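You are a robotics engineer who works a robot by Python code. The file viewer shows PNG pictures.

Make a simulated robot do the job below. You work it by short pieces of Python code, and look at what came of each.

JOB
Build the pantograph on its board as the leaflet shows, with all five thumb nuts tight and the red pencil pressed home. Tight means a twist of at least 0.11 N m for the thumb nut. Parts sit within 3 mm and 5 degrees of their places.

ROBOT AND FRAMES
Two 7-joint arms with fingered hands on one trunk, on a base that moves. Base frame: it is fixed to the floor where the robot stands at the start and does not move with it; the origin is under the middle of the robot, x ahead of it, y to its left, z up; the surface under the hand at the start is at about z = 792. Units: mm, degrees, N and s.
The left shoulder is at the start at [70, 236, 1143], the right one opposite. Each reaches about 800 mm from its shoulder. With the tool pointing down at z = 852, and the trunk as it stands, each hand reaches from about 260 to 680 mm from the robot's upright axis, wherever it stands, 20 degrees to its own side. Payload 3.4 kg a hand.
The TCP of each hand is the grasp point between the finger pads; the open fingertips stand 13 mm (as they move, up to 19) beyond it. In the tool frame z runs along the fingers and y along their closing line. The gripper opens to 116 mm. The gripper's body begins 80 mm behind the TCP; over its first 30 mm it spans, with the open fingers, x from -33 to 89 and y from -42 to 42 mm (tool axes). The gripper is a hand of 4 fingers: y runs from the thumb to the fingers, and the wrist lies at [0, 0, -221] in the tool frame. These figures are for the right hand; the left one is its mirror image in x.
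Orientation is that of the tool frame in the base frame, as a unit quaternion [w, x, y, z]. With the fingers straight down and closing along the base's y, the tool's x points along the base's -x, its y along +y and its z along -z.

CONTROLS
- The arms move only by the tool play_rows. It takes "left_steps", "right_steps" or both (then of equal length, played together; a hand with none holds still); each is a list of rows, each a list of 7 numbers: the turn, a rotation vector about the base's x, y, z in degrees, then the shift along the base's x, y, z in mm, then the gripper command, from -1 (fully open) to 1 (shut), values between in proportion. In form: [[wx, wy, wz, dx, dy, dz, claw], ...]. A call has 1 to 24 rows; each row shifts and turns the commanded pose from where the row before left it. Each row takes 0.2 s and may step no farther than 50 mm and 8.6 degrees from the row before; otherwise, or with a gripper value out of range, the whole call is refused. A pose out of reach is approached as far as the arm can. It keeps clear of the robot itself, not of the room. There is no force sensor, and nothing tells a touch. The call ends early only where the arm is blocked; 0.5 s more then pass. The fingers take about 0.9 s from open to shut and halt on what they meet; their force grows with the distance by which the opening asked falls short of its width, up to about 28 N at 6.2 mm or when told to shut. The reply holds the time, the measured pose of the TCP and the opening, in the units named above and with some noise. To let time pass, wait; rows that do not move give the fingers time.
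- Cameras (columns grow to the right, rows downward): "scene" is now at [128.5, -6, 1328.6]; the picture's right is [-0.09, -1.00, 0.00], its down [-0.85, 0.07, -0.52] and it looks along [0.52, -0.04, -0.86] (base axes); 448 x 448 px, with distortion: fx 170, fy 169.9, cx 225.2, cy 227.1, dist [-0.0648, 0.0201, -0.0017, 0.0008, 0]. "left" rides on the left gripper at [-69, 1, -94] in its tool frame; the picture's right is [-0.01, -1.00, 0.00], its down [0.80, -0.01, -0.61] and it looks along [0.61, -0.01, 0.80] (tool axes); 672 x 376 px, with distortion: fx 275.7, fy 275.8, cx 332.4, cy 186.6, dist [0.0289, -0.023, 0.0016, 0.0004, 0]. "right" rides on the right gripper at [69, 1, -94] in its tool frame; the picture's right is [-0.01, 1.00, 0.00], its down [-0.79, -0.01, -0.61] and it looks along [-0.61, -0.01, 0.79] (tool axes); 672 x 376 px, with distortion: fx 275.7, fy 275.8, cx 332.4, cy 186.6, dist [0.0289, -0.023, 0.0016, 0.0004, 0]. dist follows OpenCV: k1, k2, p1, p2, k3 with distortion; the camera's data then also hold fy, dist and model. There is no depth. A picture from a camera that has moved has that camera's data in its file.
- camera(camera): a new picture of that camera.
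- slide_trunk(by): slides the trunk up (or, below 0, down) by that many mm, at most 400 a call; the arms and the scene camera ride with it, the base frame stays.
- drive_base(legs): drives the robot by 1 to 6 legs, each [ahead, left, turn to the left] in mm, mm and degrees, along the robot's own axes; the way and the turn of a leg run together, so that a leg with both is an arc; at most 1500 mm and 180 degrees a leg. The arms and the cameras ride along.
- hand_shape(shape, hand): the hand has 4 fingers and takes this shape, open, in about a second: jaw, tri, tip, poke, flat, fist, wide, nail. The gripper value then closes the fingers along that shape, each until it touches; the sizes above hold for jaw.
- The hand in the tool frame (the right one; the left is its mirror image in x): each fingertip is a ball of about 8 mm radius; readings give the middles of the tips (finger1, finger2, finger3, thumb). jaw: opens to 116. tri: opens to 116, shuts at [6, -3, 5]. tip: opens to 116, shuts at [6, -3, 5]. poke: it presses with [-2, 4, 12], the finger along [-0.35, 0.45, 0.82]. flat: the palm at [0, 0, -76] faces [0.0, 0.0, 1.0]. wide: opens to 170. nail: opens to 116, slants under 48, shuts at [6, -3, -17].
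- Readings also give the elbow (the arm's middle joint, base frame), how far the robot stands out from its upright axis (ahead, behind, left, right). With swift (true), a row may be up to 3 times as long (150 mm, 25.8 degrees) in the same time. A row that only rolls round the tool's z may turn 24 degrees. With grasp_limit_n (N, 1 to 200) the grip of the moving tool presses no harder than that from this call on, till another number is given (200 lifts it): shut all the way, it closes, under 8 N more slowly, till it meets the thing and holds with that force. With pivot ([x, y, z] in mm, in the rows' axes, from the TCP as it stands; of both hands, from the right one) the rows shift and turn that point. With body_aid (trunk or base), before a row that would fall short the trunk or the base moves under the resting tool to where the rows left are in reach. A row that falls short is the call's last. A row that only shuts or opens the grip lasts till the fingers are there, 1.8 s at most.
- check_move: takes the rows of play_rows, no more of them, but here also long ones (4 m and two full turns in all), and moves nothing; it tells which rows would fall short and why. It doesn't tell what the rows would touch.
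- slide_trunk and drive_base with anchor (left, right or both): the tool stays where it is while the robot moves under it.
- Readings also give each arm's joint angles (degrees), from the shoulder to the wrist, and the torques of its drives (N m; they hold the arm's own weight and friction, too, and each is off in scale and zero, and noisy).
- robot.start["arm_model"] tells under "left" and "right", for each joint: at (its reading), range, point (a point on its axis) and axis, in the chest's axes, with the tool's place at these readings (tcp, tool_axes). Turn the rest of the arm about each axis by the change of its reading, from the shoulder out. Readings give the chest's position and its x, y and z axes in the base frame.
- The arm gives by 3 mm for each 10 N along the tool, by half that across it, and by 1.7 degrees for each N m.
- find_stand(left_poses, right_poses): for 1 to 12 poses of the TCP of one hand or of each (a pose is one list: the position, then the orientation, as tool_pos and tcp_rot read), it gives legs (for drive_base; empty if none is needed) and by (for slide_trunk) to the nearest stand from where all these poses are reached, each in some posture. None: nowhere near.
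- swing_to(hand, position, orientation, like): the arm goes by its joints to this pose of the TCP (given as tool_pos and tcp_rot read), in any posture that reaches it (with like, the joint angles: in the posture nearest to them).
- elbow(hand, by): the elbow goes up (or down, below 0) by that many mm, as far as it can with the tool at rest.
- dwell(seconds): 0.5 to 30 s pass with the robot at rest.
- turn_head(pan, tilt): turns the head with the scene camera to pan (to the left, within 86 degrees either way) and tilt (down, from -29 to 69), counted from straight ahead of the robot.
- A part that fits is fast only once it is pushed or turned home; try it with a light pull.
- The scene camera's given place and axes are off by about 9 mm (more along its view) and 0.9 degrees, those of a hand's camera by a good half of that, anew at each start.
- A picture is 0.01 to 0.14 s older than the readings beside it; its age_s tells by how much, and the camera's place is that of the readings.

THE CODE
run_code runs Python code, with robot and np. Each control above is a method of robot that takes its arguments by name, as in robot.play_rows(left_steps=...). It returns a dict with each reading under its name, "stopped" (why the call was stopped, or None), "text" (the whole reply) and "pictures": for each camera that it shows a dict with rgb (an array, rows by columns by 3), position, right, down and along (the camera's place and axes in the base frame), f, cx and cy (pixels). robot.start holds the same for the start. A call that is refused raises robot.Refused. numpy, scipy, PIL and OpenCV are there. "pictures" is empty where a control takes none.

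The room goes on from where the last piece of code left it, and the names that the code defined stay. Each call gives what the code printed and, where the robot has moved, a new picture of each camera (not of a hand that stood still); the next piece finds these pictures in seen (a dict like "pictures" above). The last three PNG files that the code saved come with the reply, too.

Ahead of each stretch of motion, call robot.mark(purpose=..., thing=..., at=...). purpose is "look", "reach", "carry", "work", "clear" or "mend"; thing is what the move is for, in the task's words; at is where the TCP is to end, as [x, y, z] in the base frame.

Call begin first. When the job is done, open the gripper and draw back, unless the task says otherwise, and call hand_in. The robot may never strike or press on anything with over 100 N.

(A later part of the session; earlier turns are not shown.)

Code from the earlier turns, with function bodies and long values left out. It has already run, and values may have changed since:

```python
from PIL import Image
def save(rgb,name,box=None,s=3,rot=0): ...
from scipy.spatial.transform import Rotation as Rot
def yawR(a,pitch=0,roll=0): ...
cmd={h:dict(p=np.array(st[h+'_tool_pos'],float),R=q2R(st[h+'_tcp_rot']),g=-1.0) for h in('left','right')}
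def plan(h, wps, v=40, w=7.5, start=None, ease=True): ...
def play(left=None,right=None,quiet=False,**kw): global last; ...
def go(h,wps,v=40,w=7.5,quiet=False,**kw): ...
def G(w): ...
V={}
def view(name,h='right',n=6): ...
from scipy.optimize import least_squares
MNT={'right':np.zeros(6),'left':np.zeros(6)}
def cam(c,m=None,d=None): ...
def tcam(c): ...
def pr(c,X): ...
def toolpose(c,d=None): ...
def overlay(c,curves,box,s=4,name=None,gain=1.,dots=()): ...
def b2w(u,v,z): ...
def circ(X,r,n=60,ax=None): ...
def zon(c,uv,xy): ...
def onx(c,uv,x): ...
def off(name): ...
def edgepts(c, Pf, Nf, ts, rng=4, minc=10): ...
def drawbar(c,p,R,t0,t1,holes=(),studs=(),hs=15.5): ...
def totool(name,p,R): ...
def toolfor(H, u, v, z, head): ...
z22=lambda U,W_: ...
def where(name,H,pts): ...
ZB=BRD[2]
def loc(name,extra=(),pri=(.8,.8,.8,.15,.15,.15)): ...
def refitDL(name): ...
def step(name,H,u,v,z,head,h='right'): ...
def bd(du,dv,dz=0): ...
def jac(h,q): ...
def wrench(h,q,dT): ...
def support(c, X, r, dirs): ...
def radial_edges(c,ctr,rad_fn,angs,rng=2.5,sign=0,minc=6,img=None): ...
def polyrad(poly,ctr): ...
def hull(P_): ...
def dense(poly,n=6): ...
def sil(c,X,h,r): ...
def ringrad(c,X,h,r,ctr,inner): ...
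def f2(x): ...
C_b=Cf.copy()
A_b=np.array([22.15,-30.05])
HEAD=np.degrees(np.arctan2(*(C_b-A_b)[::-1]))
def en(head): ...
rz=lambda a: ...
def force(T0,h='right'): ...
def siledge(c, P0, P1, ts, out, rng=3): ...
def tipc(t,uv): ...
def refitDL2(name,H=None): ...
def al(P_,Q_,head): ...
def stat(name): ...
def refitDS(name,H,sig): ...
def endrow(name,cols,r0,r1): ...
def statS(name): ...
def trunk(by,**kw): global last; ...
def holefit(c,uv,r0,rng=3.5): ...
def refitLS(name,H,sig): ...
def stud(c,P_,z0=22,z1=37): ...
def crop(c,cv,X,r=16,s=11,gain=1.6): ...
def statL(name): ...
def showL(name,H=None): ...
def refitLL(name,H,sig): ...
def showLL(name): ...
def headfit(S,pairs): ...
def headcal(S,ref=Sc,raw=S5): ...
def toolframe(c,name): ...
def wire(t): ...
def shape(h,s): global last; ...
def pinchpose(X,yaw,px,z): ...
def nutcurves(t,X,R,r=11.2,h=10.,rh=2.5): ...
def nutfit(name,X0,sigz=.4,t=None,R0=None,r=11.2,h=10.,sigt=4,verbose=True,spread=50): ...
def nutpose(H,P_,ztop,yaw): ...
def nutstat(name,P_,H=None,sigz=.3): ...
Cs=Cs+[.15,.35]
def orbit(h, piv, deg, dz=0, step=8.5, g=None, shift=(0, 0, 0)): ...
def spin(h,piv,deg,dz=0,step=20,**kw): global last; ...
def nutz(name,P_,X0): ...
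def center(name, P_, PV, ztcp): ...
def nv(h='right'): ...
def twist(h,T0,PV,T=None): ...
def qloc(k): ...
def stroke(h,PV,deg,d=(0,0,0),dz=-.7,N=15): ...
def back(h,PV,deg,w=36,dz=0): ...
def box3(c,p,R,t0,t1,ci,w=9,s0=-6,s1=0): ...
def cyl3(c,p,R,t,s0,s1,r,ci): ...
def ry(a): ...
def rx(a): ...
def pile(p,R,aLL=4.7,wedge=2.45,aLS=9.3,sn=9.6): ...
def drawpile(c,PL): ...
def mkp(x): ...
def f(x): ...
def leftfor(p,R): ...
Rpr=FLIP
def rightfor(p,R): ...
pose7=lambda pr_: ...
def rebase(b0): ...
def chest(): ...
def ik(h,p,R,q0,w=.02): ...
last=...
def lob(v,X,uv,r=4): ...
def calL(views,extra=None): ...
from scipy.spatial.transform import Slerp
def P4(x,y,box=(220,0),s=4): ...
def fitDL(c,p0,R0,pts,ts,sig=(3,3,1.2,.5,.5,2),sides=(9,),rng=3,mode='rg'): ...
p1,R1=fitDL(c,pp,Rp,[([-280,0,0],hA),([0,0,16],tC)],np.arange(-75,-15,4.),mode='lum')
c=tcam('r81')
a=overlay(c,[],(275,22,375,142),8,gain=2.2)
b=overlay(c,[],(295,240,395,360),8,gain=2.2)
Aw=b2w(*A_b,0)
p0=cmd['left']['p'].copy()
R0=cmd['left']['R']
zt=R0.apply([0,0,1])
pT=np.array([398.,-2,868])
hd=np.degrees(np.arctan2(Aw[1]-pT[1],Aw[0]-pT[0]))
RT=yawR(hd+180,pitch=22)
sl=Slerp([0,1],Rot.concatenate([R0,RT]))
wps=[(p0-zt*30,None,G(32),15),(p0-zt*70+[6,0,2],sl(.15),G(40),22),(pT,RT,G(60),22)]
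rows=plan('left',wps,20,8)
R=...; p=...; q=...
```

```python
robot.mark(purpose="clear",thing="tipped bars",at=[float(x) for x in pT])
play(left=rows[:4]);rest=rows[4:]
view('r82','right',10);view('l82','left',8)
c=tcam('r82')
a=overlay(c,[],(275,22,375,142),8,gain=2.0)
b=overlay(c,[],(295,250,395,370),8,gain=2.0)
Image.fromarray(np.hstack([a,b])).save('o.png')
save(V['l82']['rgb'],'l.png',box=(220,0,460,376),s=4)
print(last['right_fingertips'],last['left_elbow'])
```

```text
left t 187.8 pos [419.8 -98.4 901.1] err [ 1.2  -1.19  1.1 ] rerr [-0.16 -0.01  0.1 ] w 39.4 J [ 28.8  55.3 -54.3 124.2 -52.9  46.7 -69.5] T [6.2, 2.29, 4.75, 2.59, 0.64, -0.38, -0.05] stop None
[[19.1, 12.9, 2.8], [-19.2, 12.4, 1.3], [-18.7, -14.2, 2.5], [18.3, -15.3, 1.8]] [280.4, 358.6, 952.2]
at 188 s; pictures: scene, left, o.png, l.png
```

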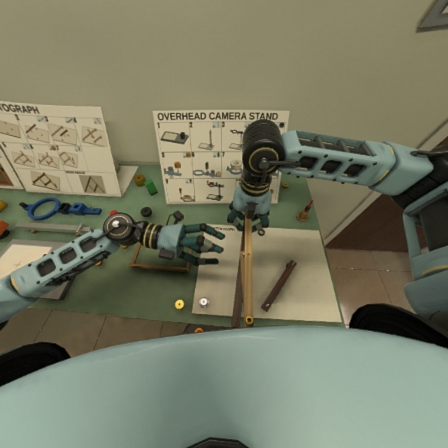

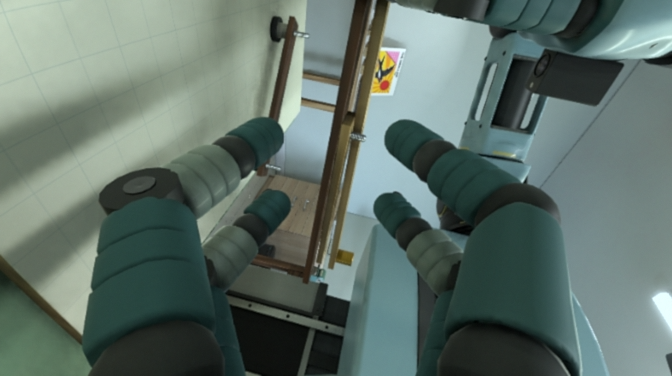

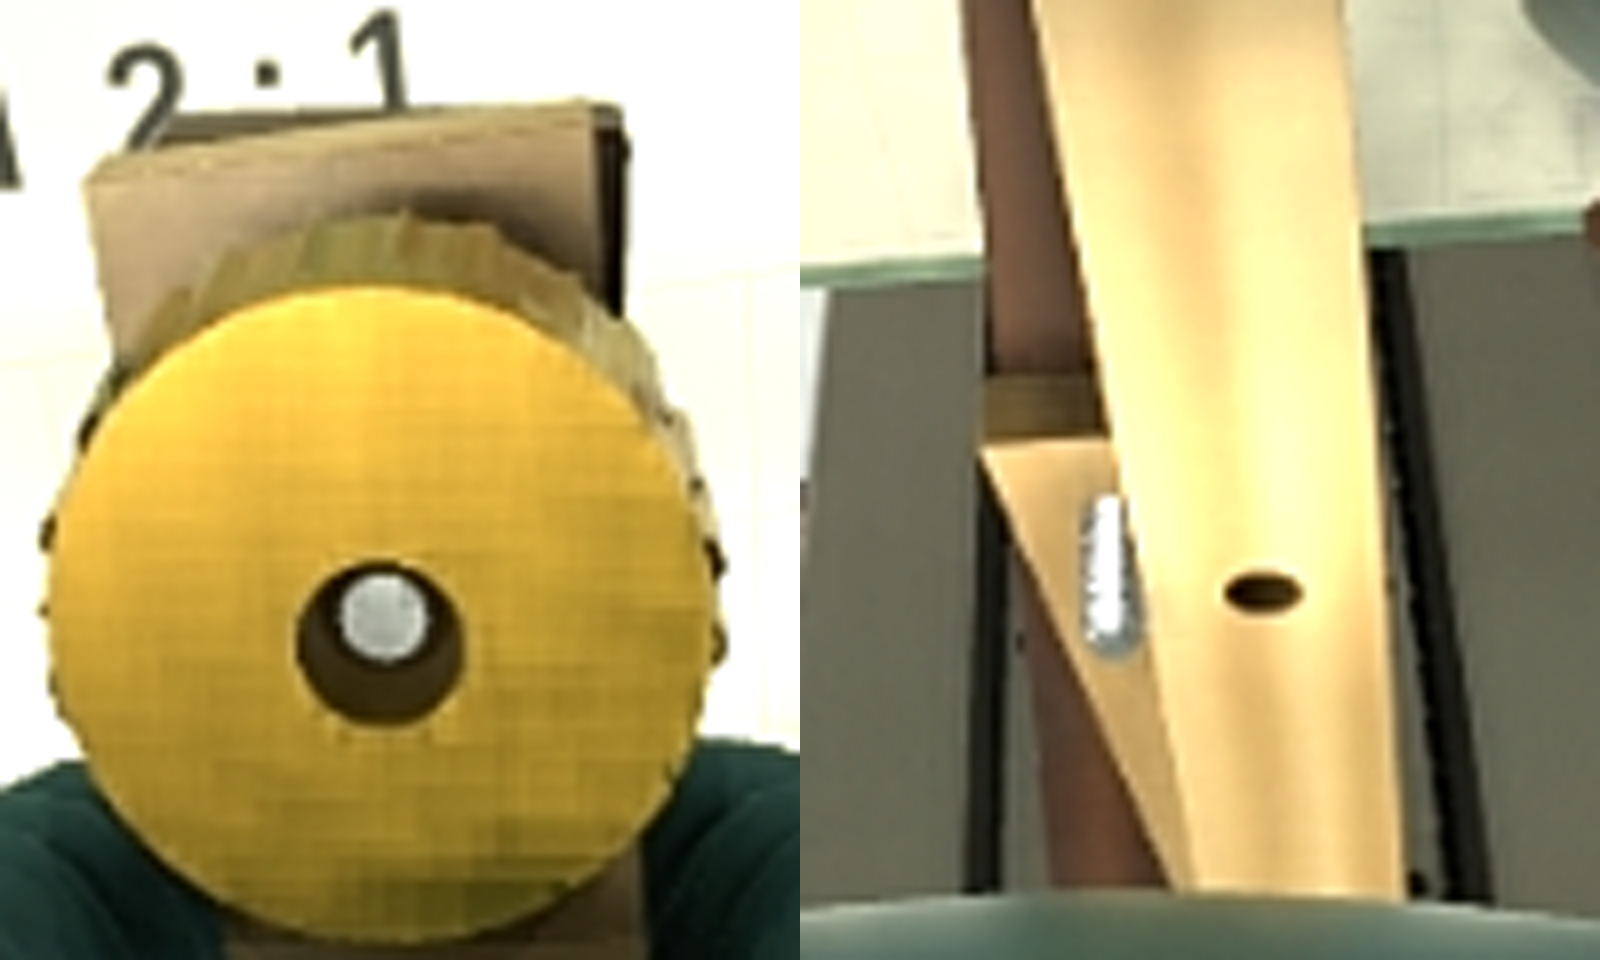

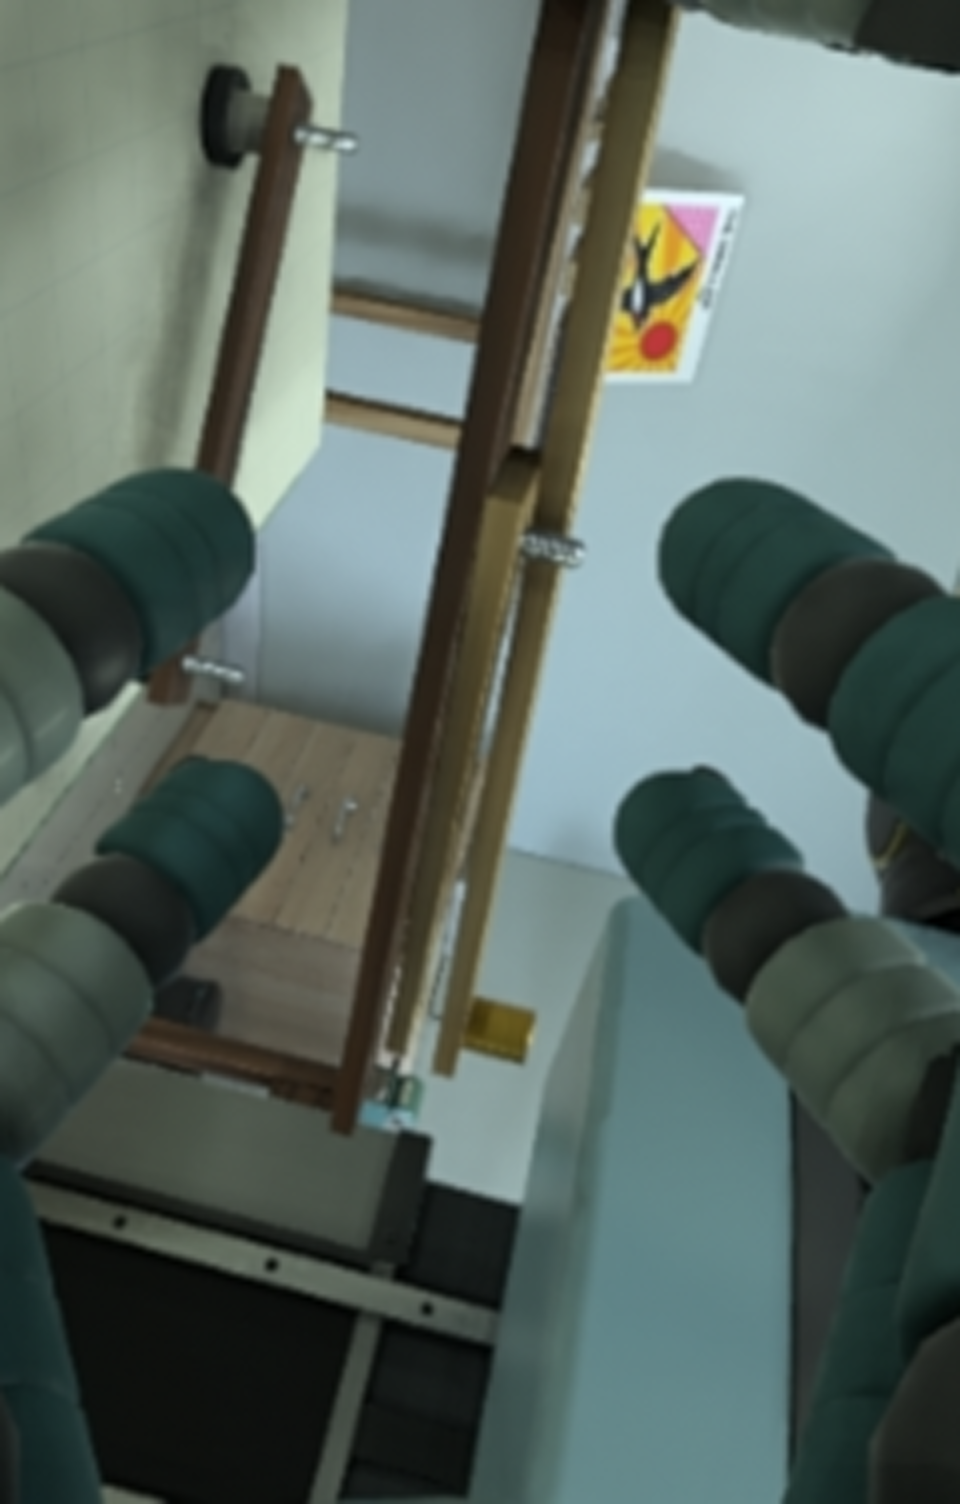

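```python
def fitgen(p0,R0,obs,sig=(3,3,3,3,2,3),iters=3,rng=3):
    # obs: list of (cam, points[(X,uv,sd)], edges[(y,z,ts,sd)])
    x=np.zeros(6);pose=lambda x:(p0+x[:3],R0*Rot.from_rotvec(x[3:],degrees=True));E=[]
    def f(x):
        p,R=pose(x);r=[x/np.array(sig)]
        for c,pts,_ in obs:
            for X,uv,sd in pts: r.append((pr(c,p+R.apply(X))[0]-uv)/sd)
        for c,L,Q,N,sd in E: r.append(((pr(c,p+R.apply(L))-Q)*N).sum(1)/sd)
        return np.concatenate(r)
    x=least_squares(f,x).x
    for it in range(iters):
        p,R=pose(x);E=[]
        for c,_,eds in obs:
            for y,z,ts,sd in eds:
                e=edgepts(c,lambda t:p+R.apply([t,y,z]),'lum',ts,rng if it==0 else 1.5,minc=4)
                if e: E.append((c,np.array([[t,y,z] for t,q,n in e]),np.array([q for t,q,n in e]),np.array([n for t,q,n in e]),sd))
        s=least_squares(f,x,loss='soft_l1');x=s.x
    p,R=pose(x)
    for c,pts,_ in obs:
        for X,uv,sd in pts: print(' pt',X,(pr(c,p+R.apply(X))[0]-uv).round(2))
    for c,L,Q,N,sd in E: r=((pr(c,p+R.apply(L))-Q)*N).sum(1);print(' edge',L[0],len(L),r.mean().round(2),r.std().round(2))
    print('x',x,'sd',np.sqrt(np.diag(np.linalg.inv(s.jac.T@s.jac))))
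    return p,R
loc('r82');
try: loc('l82')
except Exception as e: print(e)
cr=cam('r82');cl=cam('l82')
def P8(x,y,o,s=8): return np.array([(x+.5)/s-.5+o[0],(y+.5)/s-.5+o[1]])
obs=[(cr,[([0,0,16],P8(383,616,(275,22)),.2),([-140,0,16],P8(1114-800,640,(295,250)),.4),([12,-8.94,-6],P8(619,106,(275,22)),.5)],
       [(8.94,0,np.arange(-122,-92,3.),.6),(8.94,0,np.arange(-215,-170,5.),.8),(-8.94,0,np.arange(5,10.5,1.5),.4)]),
     (cl,[([-140,0,16],P8(583,553,(220,0),4),1.0),([-292,8.94,-6],P8(331,1132,(220,0),4),1.5)],[(8.94,-6,np.arange(-260,-85,8.),1.5)])]
p2,R2=fitgen(p1+R1.apply([0,2,0]),R1,obs)
print(p2,R2.as_euler('ZYX',degrees=True))
H=totool('r82',p2,R2);print(H[0],(H[1]*Rpr).as_rotvec(degrees=True))
a=overlay(cr,drawpile(cr,pile(p2,R2,aLL=4.7,sn=10)),(260,0,400,376),4,gain=1.5)
b=overlay(cl,drawpile(cl,pile(p2,R2,aLL=4.7,sn=10)),(280,0,420,376),4,gain=1.5)
Image.fromarray(np.hstack([a,b])).save('o.png')
```

```text
r82 grid 64 d [0.41 0.33 0.13 0.   0.   0.  ] rms 0.23 sd [0.12 0.14 0.11 0.05 0.06 0.02]
l82 grid 20 d [-0.17  2.36 -0.1  -0.02  0.09 -0.07] rms 0.23 sd [0.24 0.28 0.35 0.1  0.12 0.07]
 pt [0, 0, 16] [0.05 0.03]
 pt [-140, 0, 16] [-0.11  0.98]
 pt [12, -8.94, -6] [ 0.18 -0.64]
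 pt [-140, 0, 16] [-0.22  1.5 ]
 pt [-292, 8.94, -6] [-0.64  0.4 ]
 edge [-122.      8.94    0.  ] 10 0.28 0.33
 edge [-215.      8.94    0.  ] 7 -0.3 0.1
 edge [ 6.5  -8.94  0.  ] 3 -0.17 0.09
 edge [-260.      8.94   -6.  ] 22 -0.17 0.18
x [-0.41  1.86  3.28 -1.16 -1.26  0.9 ] sd [0.22 0.07 0.49 0.31 0.18 0.05]
[ 530.8  -195.62  897.  ] [-14.52  -1.32  -1.42]
[40.77 -1.33 -2.73] [-1.53  1.26 -0.8 ]
at 188 s; pictures: o.png
```

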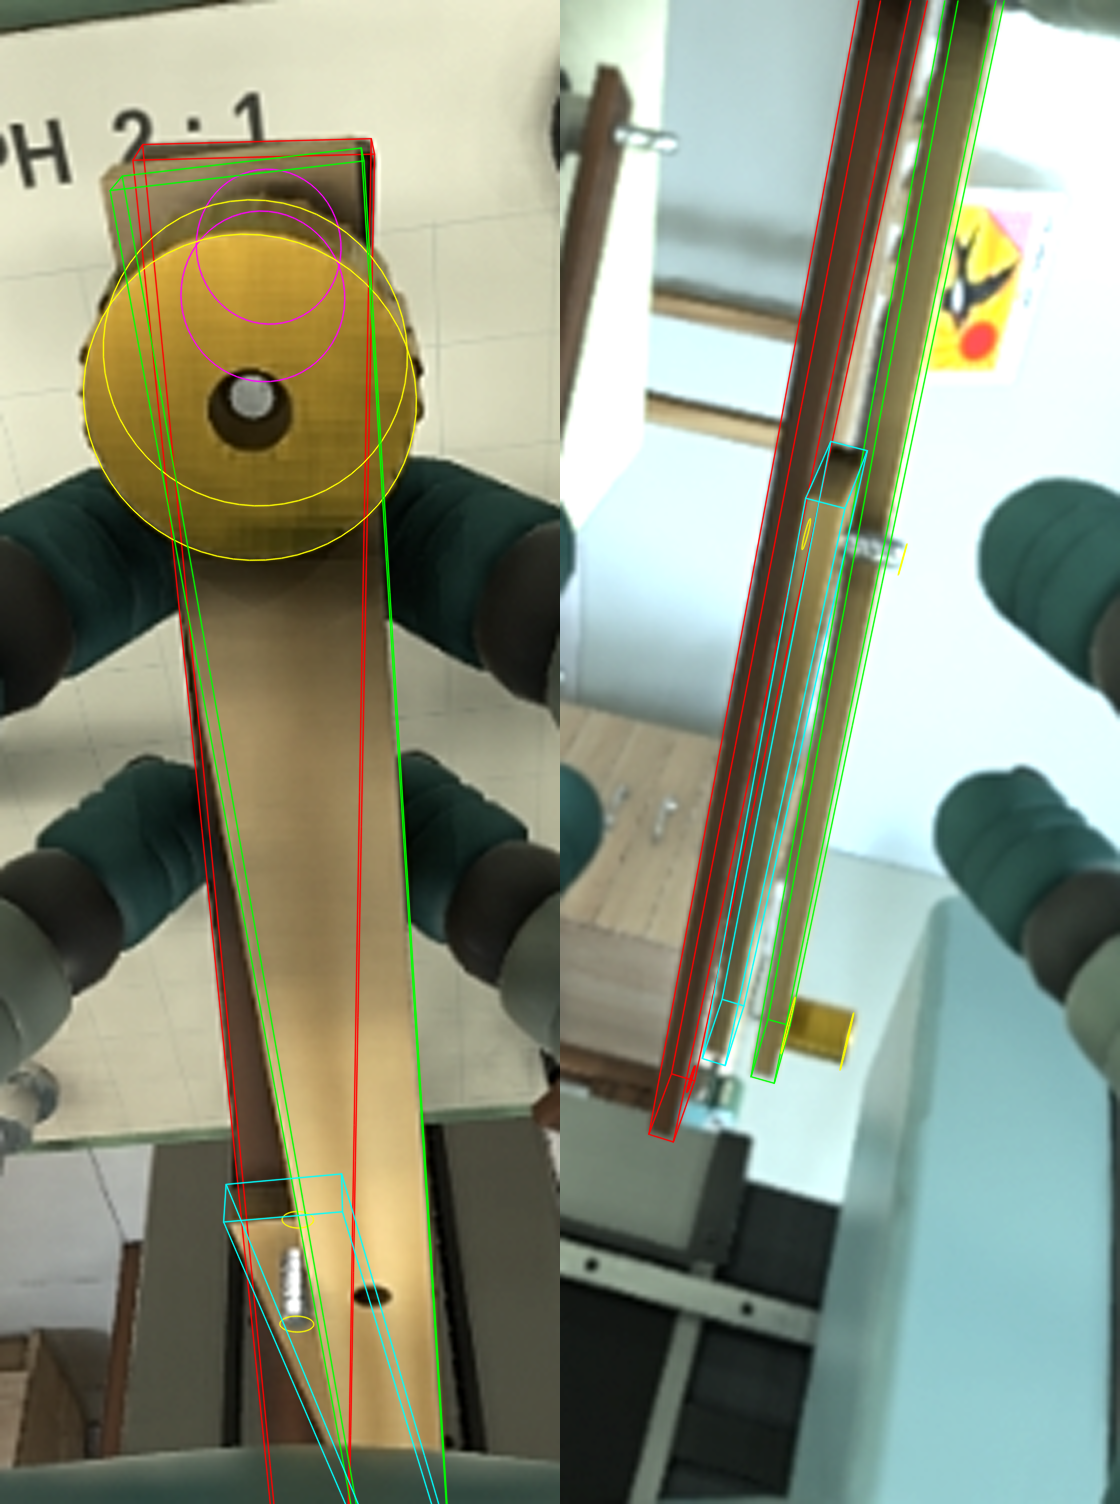

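```python
try: loc('l80')
except Exception as e: print(e)
c0=cam('l80')
obs2=obs+[(c0,[([-140,0,16],P8(487,562,(200,0),3),1.0),([-292,8.94,-6],P8(332,1075,(200,0),3),1.5)],[(8.94,-6,np.arange(-260,-80,8.),1.5)])]
p3,R3=fitgen(p2,R2,obs2)
print(p3,R3.as_euler('ZYX',degrees=True))
p4,R4=fitgen(p2,R2,[obs2[0],obs2[2]])
print(p4,R4.as_euler('ZYX',degrees=True))
p5,R5=fitgen(p2,R2,[obs2[0]])
print(p5,R5.as_euler('ZYX',degrees=True))
b=overlay(c0,drawpile(c0,pile(p3,R3,aLL=4.7,sn=10)),(280,0,400,376),4,'o.png',gain=1.5)
```

```text
l80 grid 15 d [ 0.3   1.67 -0.04  0.11  0.04 -0.07] rms 0.29 sd [0.25 0.28 0.29 0.11 0.12 0.09]
 pt [0, 0, 16] [0.03 0.03]
 pt [-140, 0, 16] [0.04 1.55]
 pt [12, -8.94, -6] [ 0.25 -1.38]
 pt [-140, 0, 16] [0.59 1.22]
 pt [-292, 8.94, -6] [-0.4   0.14]
 pt [-140, 0, 16] [-0.61  0.98]
 pt [-292, 8.94, -6] [-0.44  0.64]
 edge [-122.      8.94    0.  ] 10 0.25 0.36
 edge [-215.      8.94    0.  ] 7 -0.25 0.11
 edge [ 5.   -8.94  0.  ] 4 -0.13 0.15
 edge [-260.      8.94   -6.  ] 22 0.45 0.12
 edge [-260.      8.94   -6.  ] 21 -0.41 0.16
x [ 0.29 -0.06  0.75  0.13 -0.12  0.02] sd [0.15 0.06 0.32 0.27 0.12 0.04]
[ 531.09 -195.68  897.74] [-14.5   -1.43  -1.29]
 pt [0, 0, 16] [0.03 0.04]
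 pt [-140, 0, 16] [0.04 1.77]
 pt [12, -8.94, -6] [ 0.26 -1.28]
 pt [-140, 0, 16] [-0.33  1.  ]
 pt [-292, 8.94, -6] [-0.08  0.64]
 edge [-122.      8.94    0.  ] 10 0.25 0.37
 edge [-215.      8.94    0.  ] 7 -0.27 0.11
 edge [ 5.   -8.94  0.  ] 4 -0.13 0.16
 edge [-260.      8.94   -6.  ] 22 -0.11 0.17
x [ 0.26 -0.06  0.73  0.11 -0.06  0.03] sd [0.17 0.06 0.35 0.27 0.14 0.05]
[ 531.06 -195.68  897.73] [-14.5   -1.38  -1.31]
 pt [0, 0, 16] [0.04 0.04]
 pt [-140, 0, 16] [-0.31  0.07]
 pt [12, -8.94, -6] [ 0.22 -0.29]
 edge [-122.      8.94    0.  ] 10 0.29 0.3
 edge [-215.      8.94    0.  ] 7 -0.33 0.09
 edge [ 6.5  -8.94  0.  ] 3 -0.18 0.09
x [-0.16  0.02 -0.49 -0.15 -0.05 -0.04] sd [0.22 0.07 0.52 0.32 0.19 0.05]
[ 530.63 -195.6   896.51] [-14.56  -1.37  -1.57]
at 188 s; pictures: o.png
```

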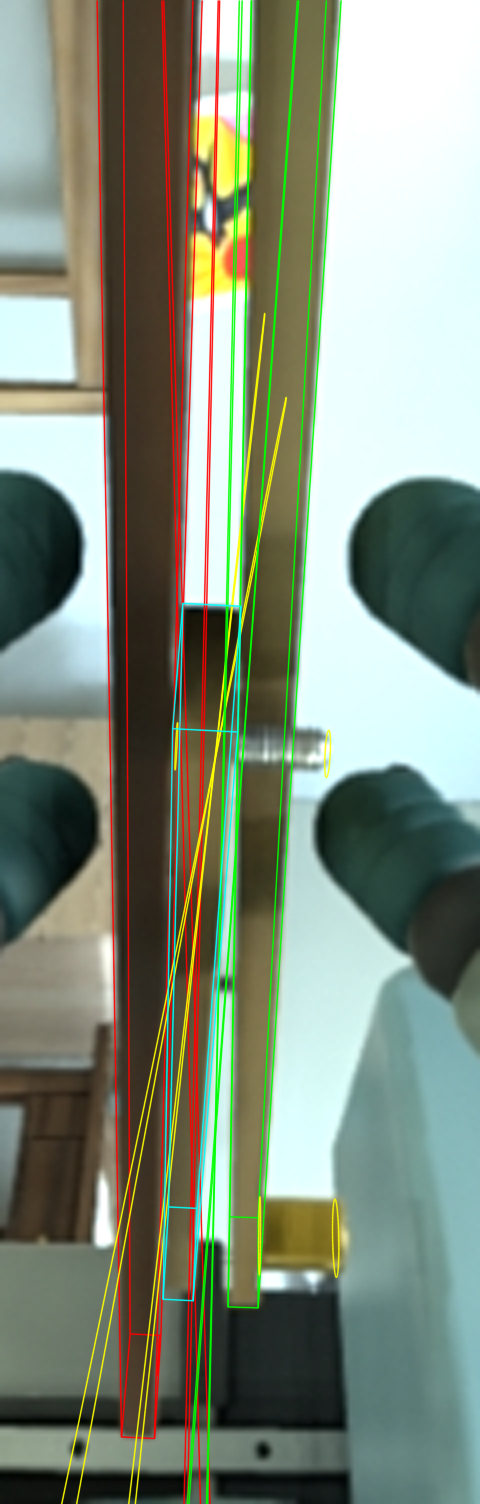

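```python
HD=np.degrees(np.arctan2(C_b[1]-A_b[1],C_b[0]-A_b[0]));print(HD,HEAD)
w1=step('r82',H,C_b[0],C_b[1],ZB+22+50,HD);w2=step('r82',H,C_b[0],C_b[1],ZB+22+23,HD)
rr=plan('right',[w1,w2],7,2.8)
print(len(rr),len(rest),w2[0]);print(robot.check_move(right_steps=rr)['text'])
robot.mark(purpose="mend",thing="dark long bar",at=[float(x) for x in w2[0]])
play(left=rest,right=rr)
view('r83','right',8);view('l83','left',8);loc('r83');loc('l83')
print(where('r83',H,[[0,0,-22],[-280,0,-6]]),C_b,A_b)
cr=cam('r83');cl=cam('l83');tp,tR=toolpose(V['r83']);pw,Rw=tp+tR.apply(H[0]),tR*H[1]
a=overlay(cr,drawpile(cr,pile(pw,Rw,aLL=4.7,sn=10)),(240,0,420,376),3,'o.png',gain=1.5)
save(V['l83']['rgb'],'l.png',s=2)
```

```text
-34.98508298595192 -34.98508298595192
15 10 [ 482.18 -223.03  831.5 ]
every row is in reach
right fingertips at the last pose, as now bent (base frame): [[489.0, -245.0, 831.0], [462.0, -218.0, 832.0], [481.0, -199.0, 833.0], [508.0, -224.0, 832.0]]
left t 191.2 pos [398.4  -2.9 869.5] err [ 0.4 -0.9  1.5] rerr [0.07 0.1  0.02] w 59.5 J [ 69.7  47.6 -73.7 128.8 -79.6  91.2  22.3] T [7.58, 1.12, 5.57, 0.98, 0.35, -0.24, -0.06] stop None
right t 191.2 pos [ 484.4 -220.7  834.3] err [2.22 2.33 2.8 ] rerr [-0.45 -0.16  0.74] w 23.4 J [ 80.3  49.7 -87.6 125.8 -98.   87.8  31.5] T [10.0, 1.18, 7.36, 1.02, -0.05, -0.16, 0.15] stop None
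r83 grid 34 d [ 0.49  0.18 -0.66  0.05  0.04 -0.08] rms 0.25 sd [0.09 0.11 0.17 0.04 0.06 0.03]
l83 grid 27 d [ 0.14  1.07 -0.13 -0.01 -0.09 -0.09] rms 0.27 sd [0.21 0.19 0.26 0.08 0.1  0.06]
[array([ 249.9 , -189.7 ,  813.78]), array([ 20.68, -28.85, 829.32])] [ 251.47 -190.53] [ 22.15 -30.05]
at 191 s; pictures: scene, right, left, o.png, l.png
```

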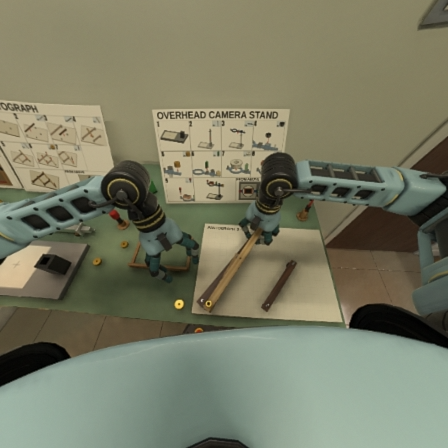

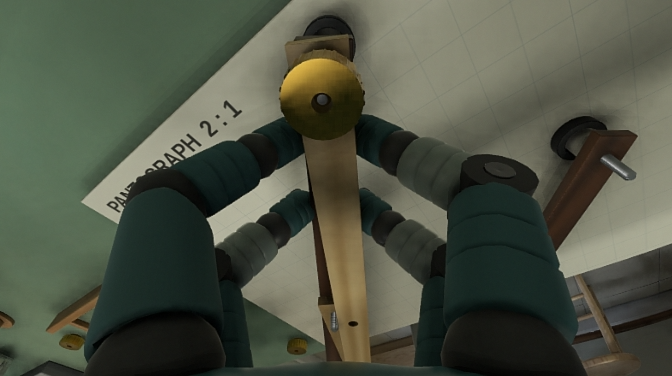

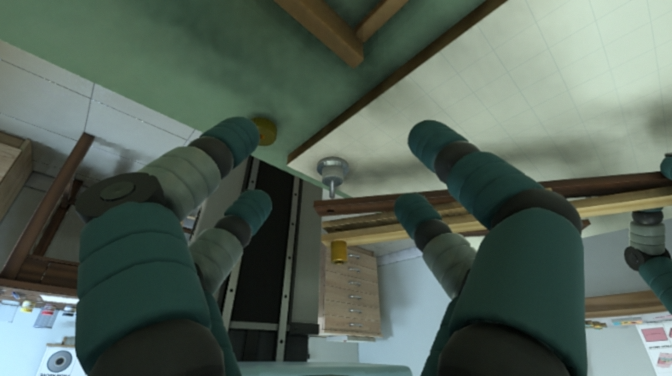

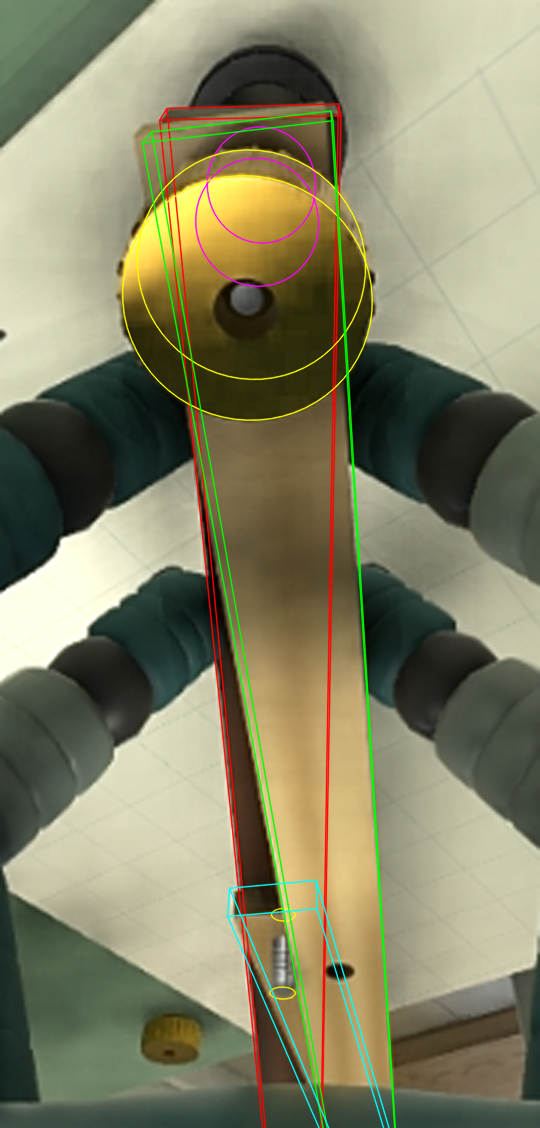

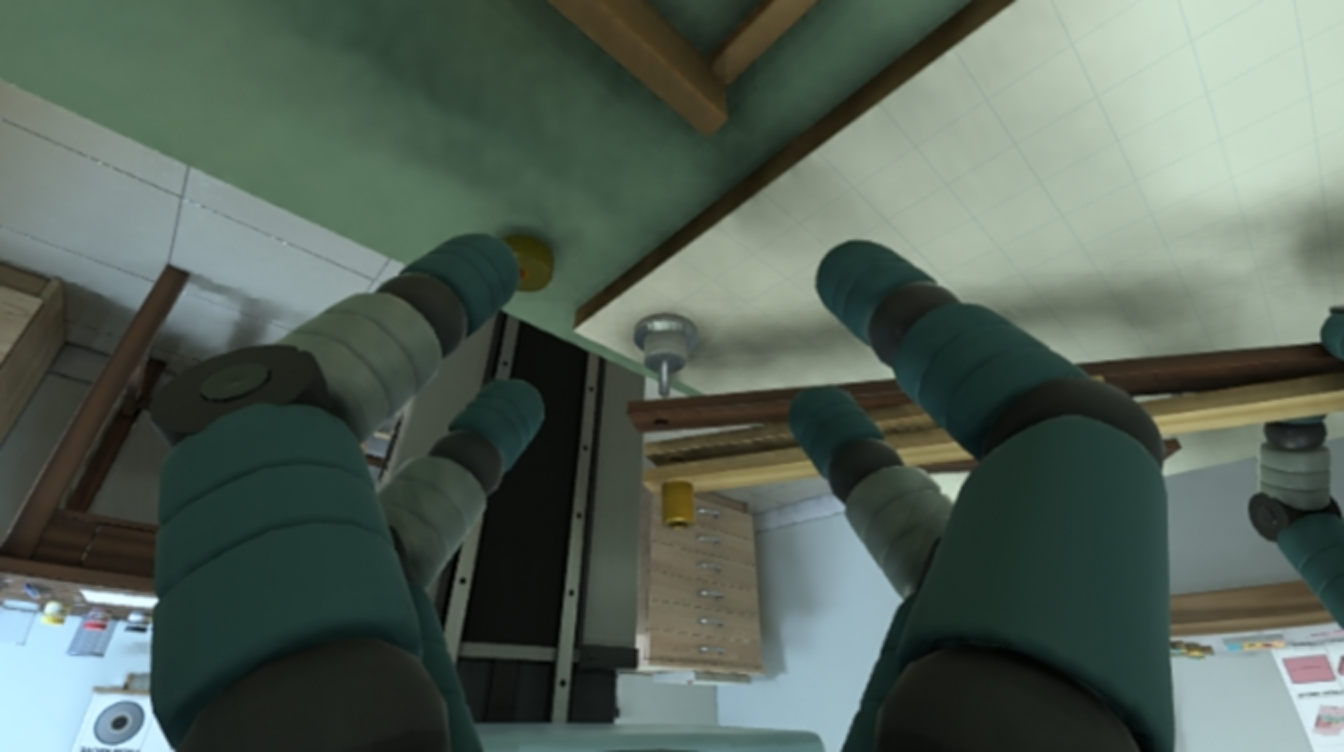

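```python
def circw(c,uvb,z,r,ci): return (pr(c,circ(b2w(uvb[0],uvb[1],z),r)),ci)
def seatpics(kr,kl,name='o.png'):
    cr=cam(kr);cl=cam(kl);tp,tR=toolpose(V[kr]);pw,Rw=tp+tR.apply(H[0]),tR*H[1]
    cv=[circw(cr,C_b,ZB+5,7.6,1),circw(cr,C_b,ZB+5,11.5,1)]+box3(cr,pw,Rw,-292,12,0)+cyl3(cr,pw,Rw,0,-22,-22,7,3)+cyl3(cr,pw,Rw,0,16,16,1.5,2)
    a=overlay(cr,cv,(285,5,375,115),8,gain=1.8)
    cv=[circw(cl,A_b,ZB+16,8,1),circw(cl,A_b,ZB+31.5,2.5,1),circw(cl,A_b,ZB,12,1)]+box3(cl,pw,Rw,-292,12,0)+cyl3(cl,pw,Rw,-280,0,0,3.15,2)
    b=overlay(cl,cv,(305,150,360,223),12,gain=1.8);b2=overlay(cl,[],(305,150,360,223),12,gain=1.8)
    Image.fromarray(np.hstack([a[:876],b,b2])).save(name)
seatpics('r83','l83')
```

```text
at 191 s; pictures: none, as the robot has not moved
```

View o.png

```text
The path o.png is not an absolute path, it should start with `/`. Maybe you meant /o.png?
```

```python
import os;print(os.getcwd(),os.path.exists('o.png'))
seatpics('r83','l83','seat1.png')
Image.open('seat1.png').save('seat1b.png')
```

```text
/workdir/runs/start0 True
at 191 s; pictures: none, as the robot has not moved
```

```python
def seatpics(kr,kl,name='o.png'):
    cr=cam(kr);cl=cam(kl);tp,tR=toolpose(V[kr]);pw,Rw=tp+tR.apply(H[0]),tR*H[1]
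    cv=[circw(cr,C_b,ZB+5,7.6,1),circw(cr,C_b,ZB+5,11.5,1)]+box3(cr,pw,Rw,-292,12,0)+cyl3(cr,pw,Rw,0,-22,-22,7,3)+cyl3(cr,pw,Rw,0,16,16,1.5,2)
    a=overlay(cr,cv,(285,5,375,115),7,gain=1.8)
    cv=[circw(cl,A_b,ZB+16,8,1),circw(cl,A_b,ZB+31.5,2.5,1),circw(cl,A_b,ZB,12,1)]+box3(cl,pw,Rw,-292,12,0)+cyl3(cl,pw,Rw,-280,0,0,3.15,2)
    b=overlay(cl,cv,(308,150,355,220),11,gain=1.8);b2=overlay(cl,[],(308,150,355,220),11,gain=1.8)
    Image.fromarray(np.hstack([a,b,b2])).save(name)
seatpics('r83','l83')
```

```text
at 191 s; pictures: o.png
```

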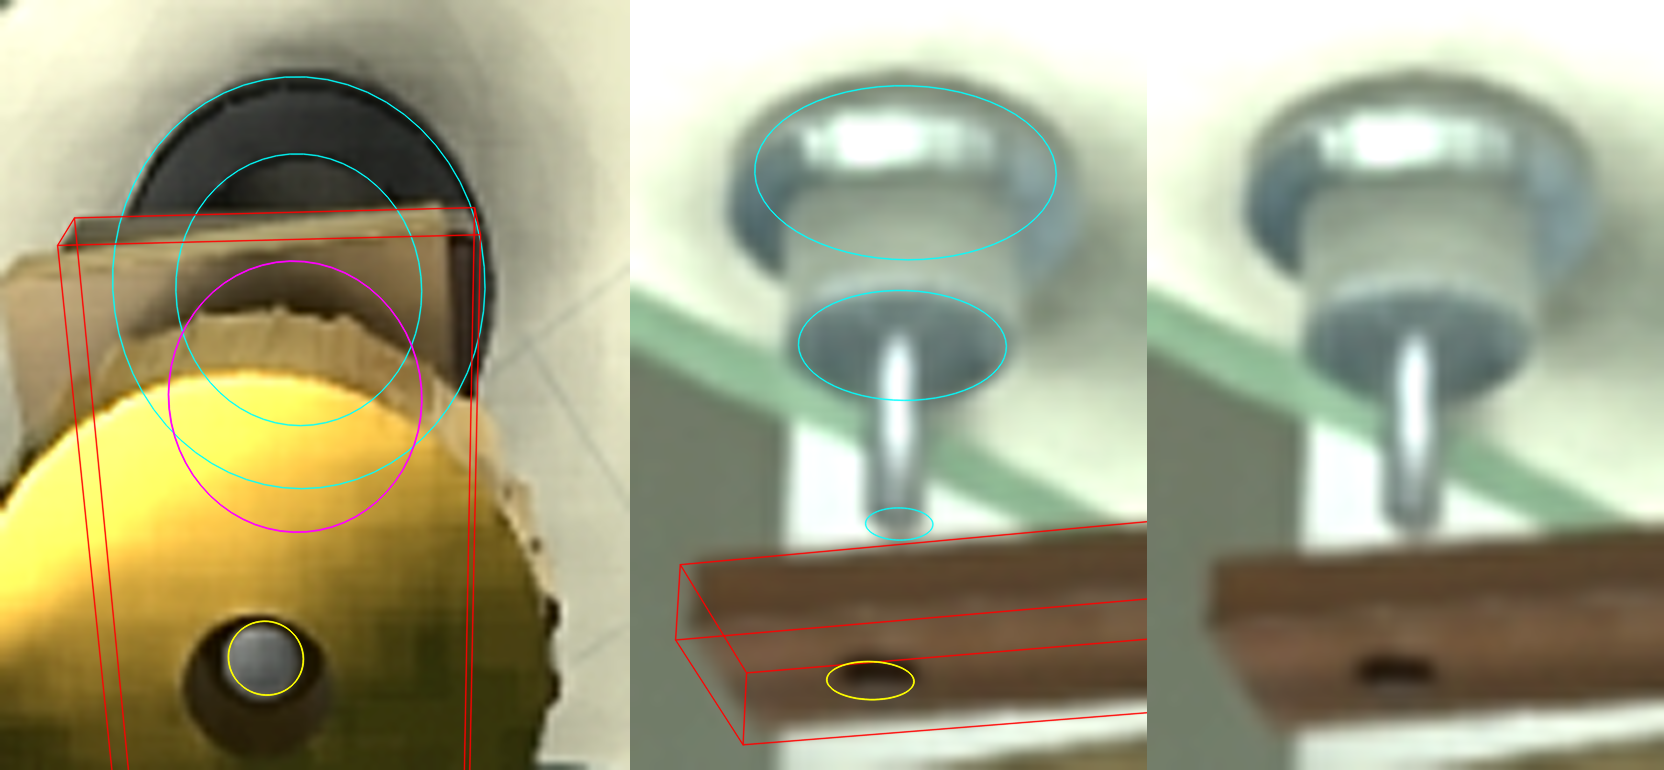

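```python
def ringfit(name,uv0,angs,Ro=11.7,free=True):
    c=cam(name);ctr=pr(c,b2w(uv0[0],uv0[1],ZB+5))[0]
    sil=lambda x:dense(hull(np.vstack([pr(c,circ(b2w(x[0],x[1],z),x[2])) for z in(ZB,ZB+5)])))
    x=np.array([uv0[0],uv0[1],Ro])
    e=radial_edges(c,ctr,polyrad(sil(x),ctr),np.radians(angs),3,0,3)
    d=e-ctr
    f=lambda x:np.r_[(polyrad(sil(x),ctr)(np.arctan2(d[:,1],d[:,0]))-np.hypot(*d.T))/.3,(x[2]-Ro)/(2 if free else .03)]
    s=least_squares(f,x,jac=lambda x:np.stack([(f(x+d_)-f(x-d_))/.1 for d_ in np.eye(3)*.05],1),loss='soft_l1')
    print(name,len(e),s.x,(s.fun[:-1]*.3).std().round(2));return s.x
for kk in['r73','r74','r77','r82']:
    loc(kk);ringfit(kk,C_b,np.arange(-180,180,10))
ringfit('r83',C_b,np.r_[np.arange(-155,-24,6),np.arange(-5,28,5)])
print(Cs)
```

```text
r73 grid 67 d [ 0.79  0.51  0.03  0.02 -0.04 -0.01] rms 0.21 sd [0.24 0.2  0.15 0.06 0.09 0.02]
r73 35 [ 251.11 -190.55   11.8 ] 0.11
r74 grid 54 d [ 1.2   0.49  0.24 -0.01 -0.02 -0.01] rms 0.24 sd [0.16 0.16 0.13 0.06 0.07 0.02]
r74 36 [ 251.08 -190.53   11.83] 0.08
r77 grid 63 d [ 0.3   0.37  0.17  0.02 -0.01  0.03] rms 0.24 sd [0.13 0.15 0.11 0.05 0.06 0.02]
r77 36 [ 251.07 -190.57   11.85] 0.13
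r82 grid 64 d [0.41 0.33 0.13 0.   0.   0.  ] rms 0.23 sd [0.12 0.14 0.11 0.05 0.06 0.02]
r82 36 [ 251.07 -190.55   11.84] 0.13
r83 29 [ 250.87 -190.49   11.78] 0.19
[ 251.42 -190.48]
at 191 s; pictures: none, as the robot has not moved
```

```python
Cr=np.array([251.05,-190.55]);HD=np.degrees(np.arctan2(Cr[1]-A_b[1],Cr[0]-A_b[0]))
def both(n):
    kr,kl='r%d'%n,'l%d'%n
    view(kr,'right',6);view(kl,'left',6);loc(kr);V[kl]['d']=V['l83']['d'].copy()
    w=where(kr,H,[[0,0,-22],[-280,0,-6]]);e,nn=en(HD)
    for X,T,z in zip(w,(Cr,A_b),(ZB,ZB+16)): print(' along %.2f left %.2f above seat %.2f'%((X[:2]-T)@e[:2],(X[:2]-T)@nn[:2],X[2]-z))
    return kr,kl
print(en(HD))
go('right',[step('r83',H,Cr[0],Cr[1],ZB+22+18.2,HD)],v=2.5)
kr,kl=both(84);seatpics(kr,kl)
```

```text
(array([ 0.71, -0.7 ,  0.  ]), array([0.7 , 0.71, 0.  ]))
right t 192.0 pos [ 486.1 -222.2  829.4] err [2.95 1.92 2.34] rerr [-0.24 -0.17  0.72] w 23.4 J [ 79.6  50.4 -87.9 125.8 -98.7  86.9  30.8] T [9.84, 1.8, 7.2, 0.96, -0.06, -0.13, 0.08] stop None
r84 grid 32 d [-0.02 -0.35 -0.36  0.06  0.01 -0.15] rms 0.26 sd [0.09 0.1  0.16 0.04 0.06 0.03]
 along 0.82 left -0.35 above seat 17.64
 along 0.41 left -0.39 above seat 18.12
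at 192 s; pictures: scene, right, o.png
```

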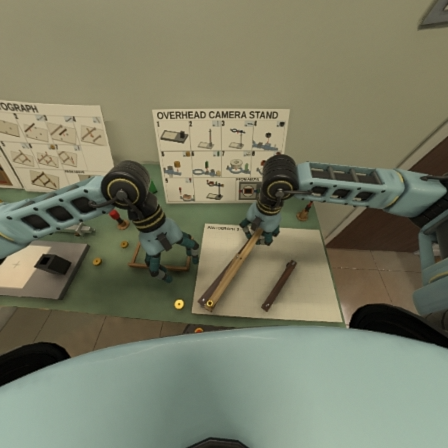

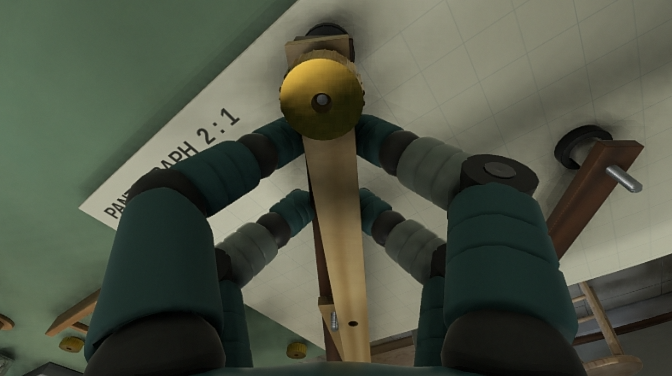

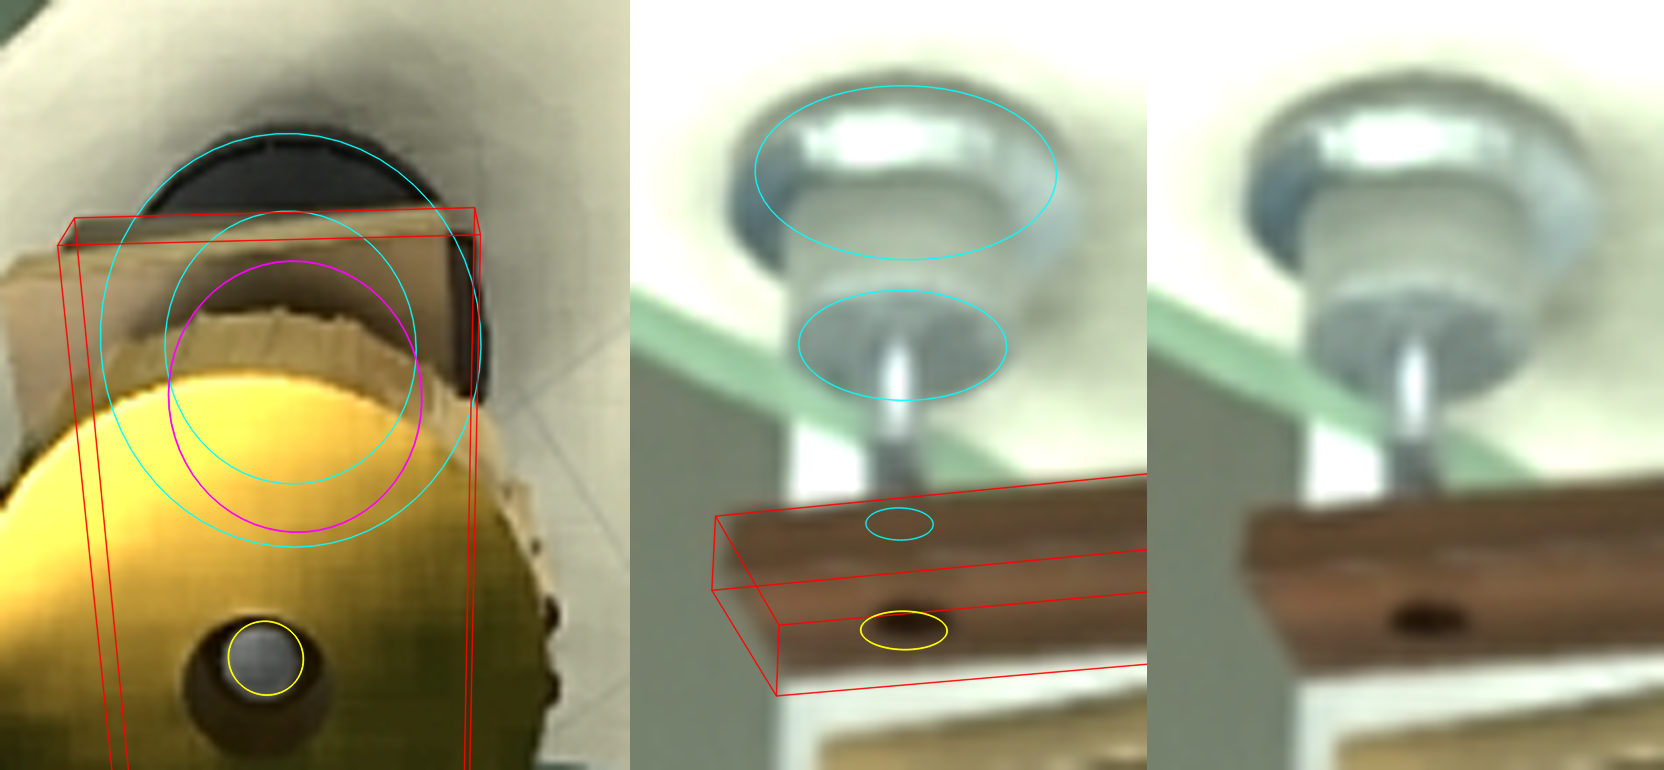

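```python
def both(n):
    kr,kl='r%d'%n,'l%d'%n
    view(kr,'right',6);view(kl,'left',6);loc(kr);V[kl]['d']=V['l83']['d'].copy()
    w=where(kr,H,[[0,0,-22],[-280,0,-6]]);a=np.radians(HD);e=np.array([np.cos(a),np.sin(a)]);nn=np.array([-e[1],e[0]])
    for X,T,z in zip(w,(Cr,A_b),(ZB,ZB+16)): print(' along %.2f left %.2f above seat %.2f'%((X[:2]-T)@e,(X[:2]-T)@nn,X[2]-z))
    return kr,kl
e,n=en(HD);T0=np.array(last['right_joint torques'])
p=cmd['right']['p']
go('right',[(p-1.0*e+.2*n-[0,0,1],None,None),(p-1.0*e+.2*n-[0,0,6],None,None)],v=2)
kr,kl=both(85);seatpics(kr,kl);print(force(T0,'right'),last['right_fingertips'])
```

```text
right t 193.3 pos [ 486.  -220.9  823.4] err [3.42 2.38 2.34] rerr [-0.19 -0.06  0.73] w 23.4 J [ 79.   50.2 -88.4 125.5 -99.5  86.3  30.8] T [10.07, 0.94, 7.44, 0.54, -0.02, -0.04, 0.09] stop None
r85 grid 26 d [ 0.04 -0.19 -0.13  0.05 -0.02 -0.02] rms 0.24 sd [0.09 0.11 0.17 0.04 0.06 0.04]
 along 0.02 left -0.08 above seat 12.07
 along -0.38 left -0.23 above seat 12.70
F along,lat,z 0.5 -4.4 -0.7 M [ 0.86 -0.66 -0.01]
[-2.71 -3.51 -0.66  0.86 -0.66 -0.01] [[19.1, 12.9, 2.8], [-19.2, 12.4, 1.3], [-18.7, -14.2, 2.5], [18.3, -15.3, 1.8]]
at 193 s; pictures: scene, right, o.png
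```

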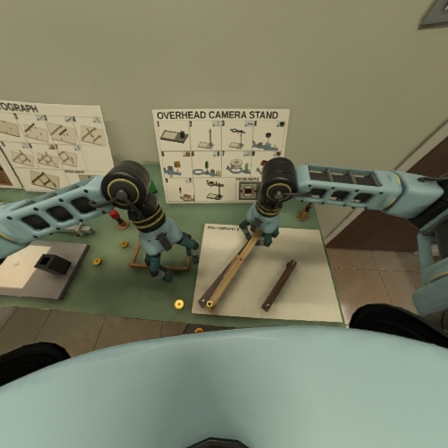

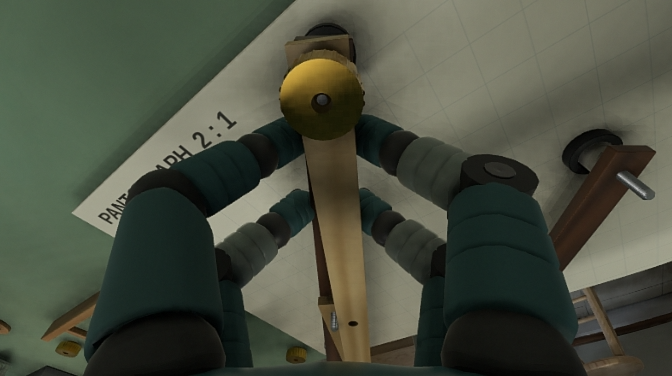

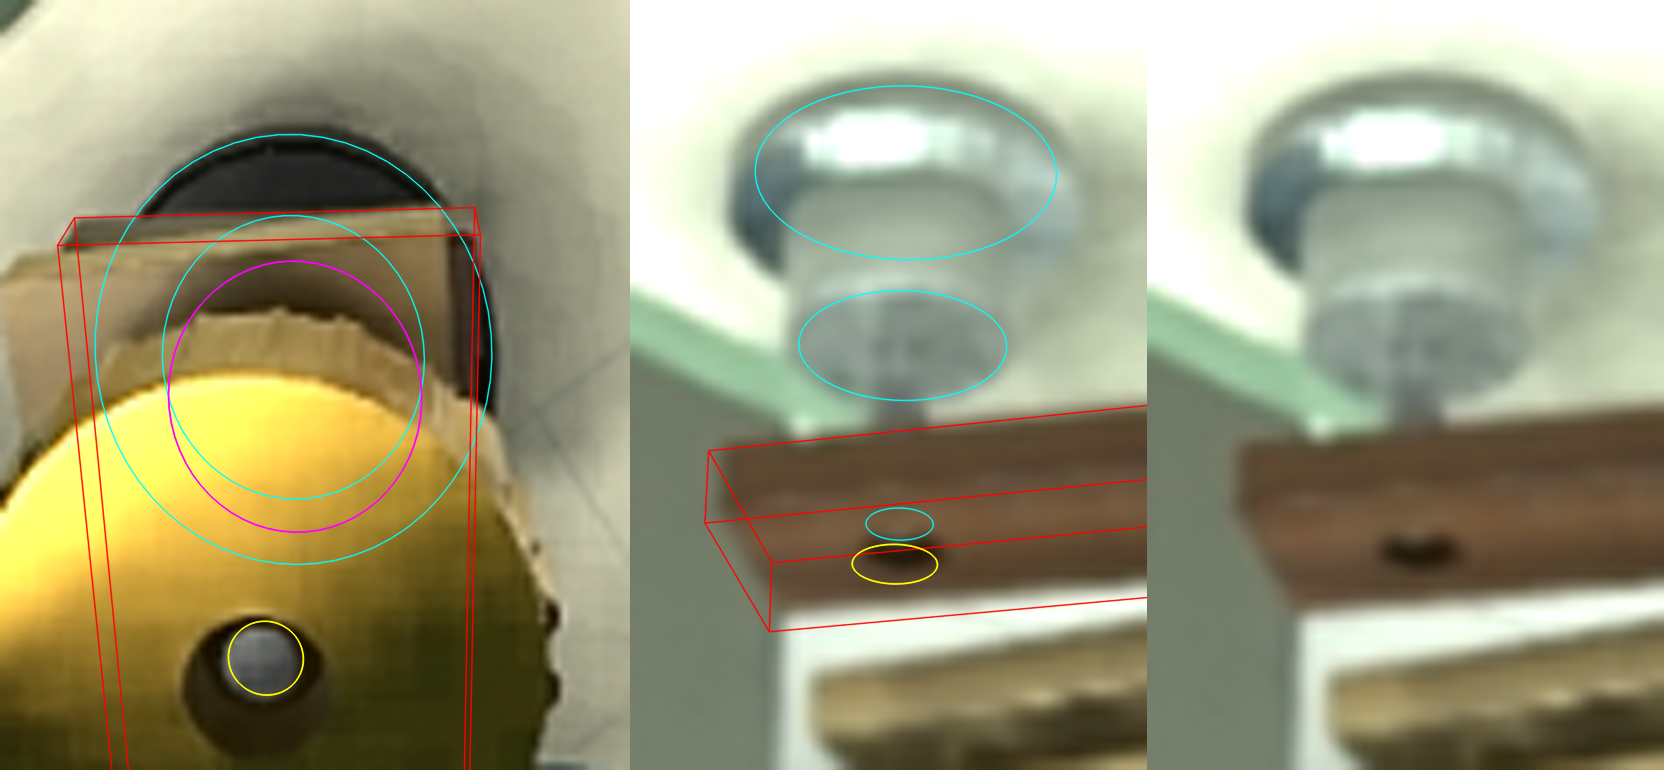

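```python
p=cmd['right']['p']
go('right',[(p-[0,0,5.8],None,None)],v=2)
kr,kl=both(86);seatpics(kr,kl);print(force(T0,'right'),last['right_fingertips'])
```

```text
right t 194.2 pos [ 485.9 -222.1  818.2] err [3.32 1.18 2.94] rerr [-0.24 -0.17  0.72] w 23.4 J [  78.4   50.1  -88.9  125.3 -100.4   85.8   30.8] T [10.09, 1.13, 7.27, 0.92, -0.08, -0.1, 0.06] stop None
r86 grid 29 d [-0.53  0.32 -0.18  0.01  0.   -0.02] rms 0.24 sd [0.09 0.1  0.18 0.04 0.06 0.04]
 along -0.17 left -0.11 above seat 6.28
 along -0.58 left -0.27 above seat 6.72
F along,lat,z 0.9 -2.4 -0.3 M [ 0.56 -0.23 -0.02]
[-1.08 -2.37 -0.31  0.56 -0.23 -0.02] [[19.1, 12.9, 2.8], [-19.2, 12.4, 1.3], [-18.7, -14.2, 2.5], [18.3, -15.3, 1.8]]
at 194 s; pictures: scene, right, o.png
```

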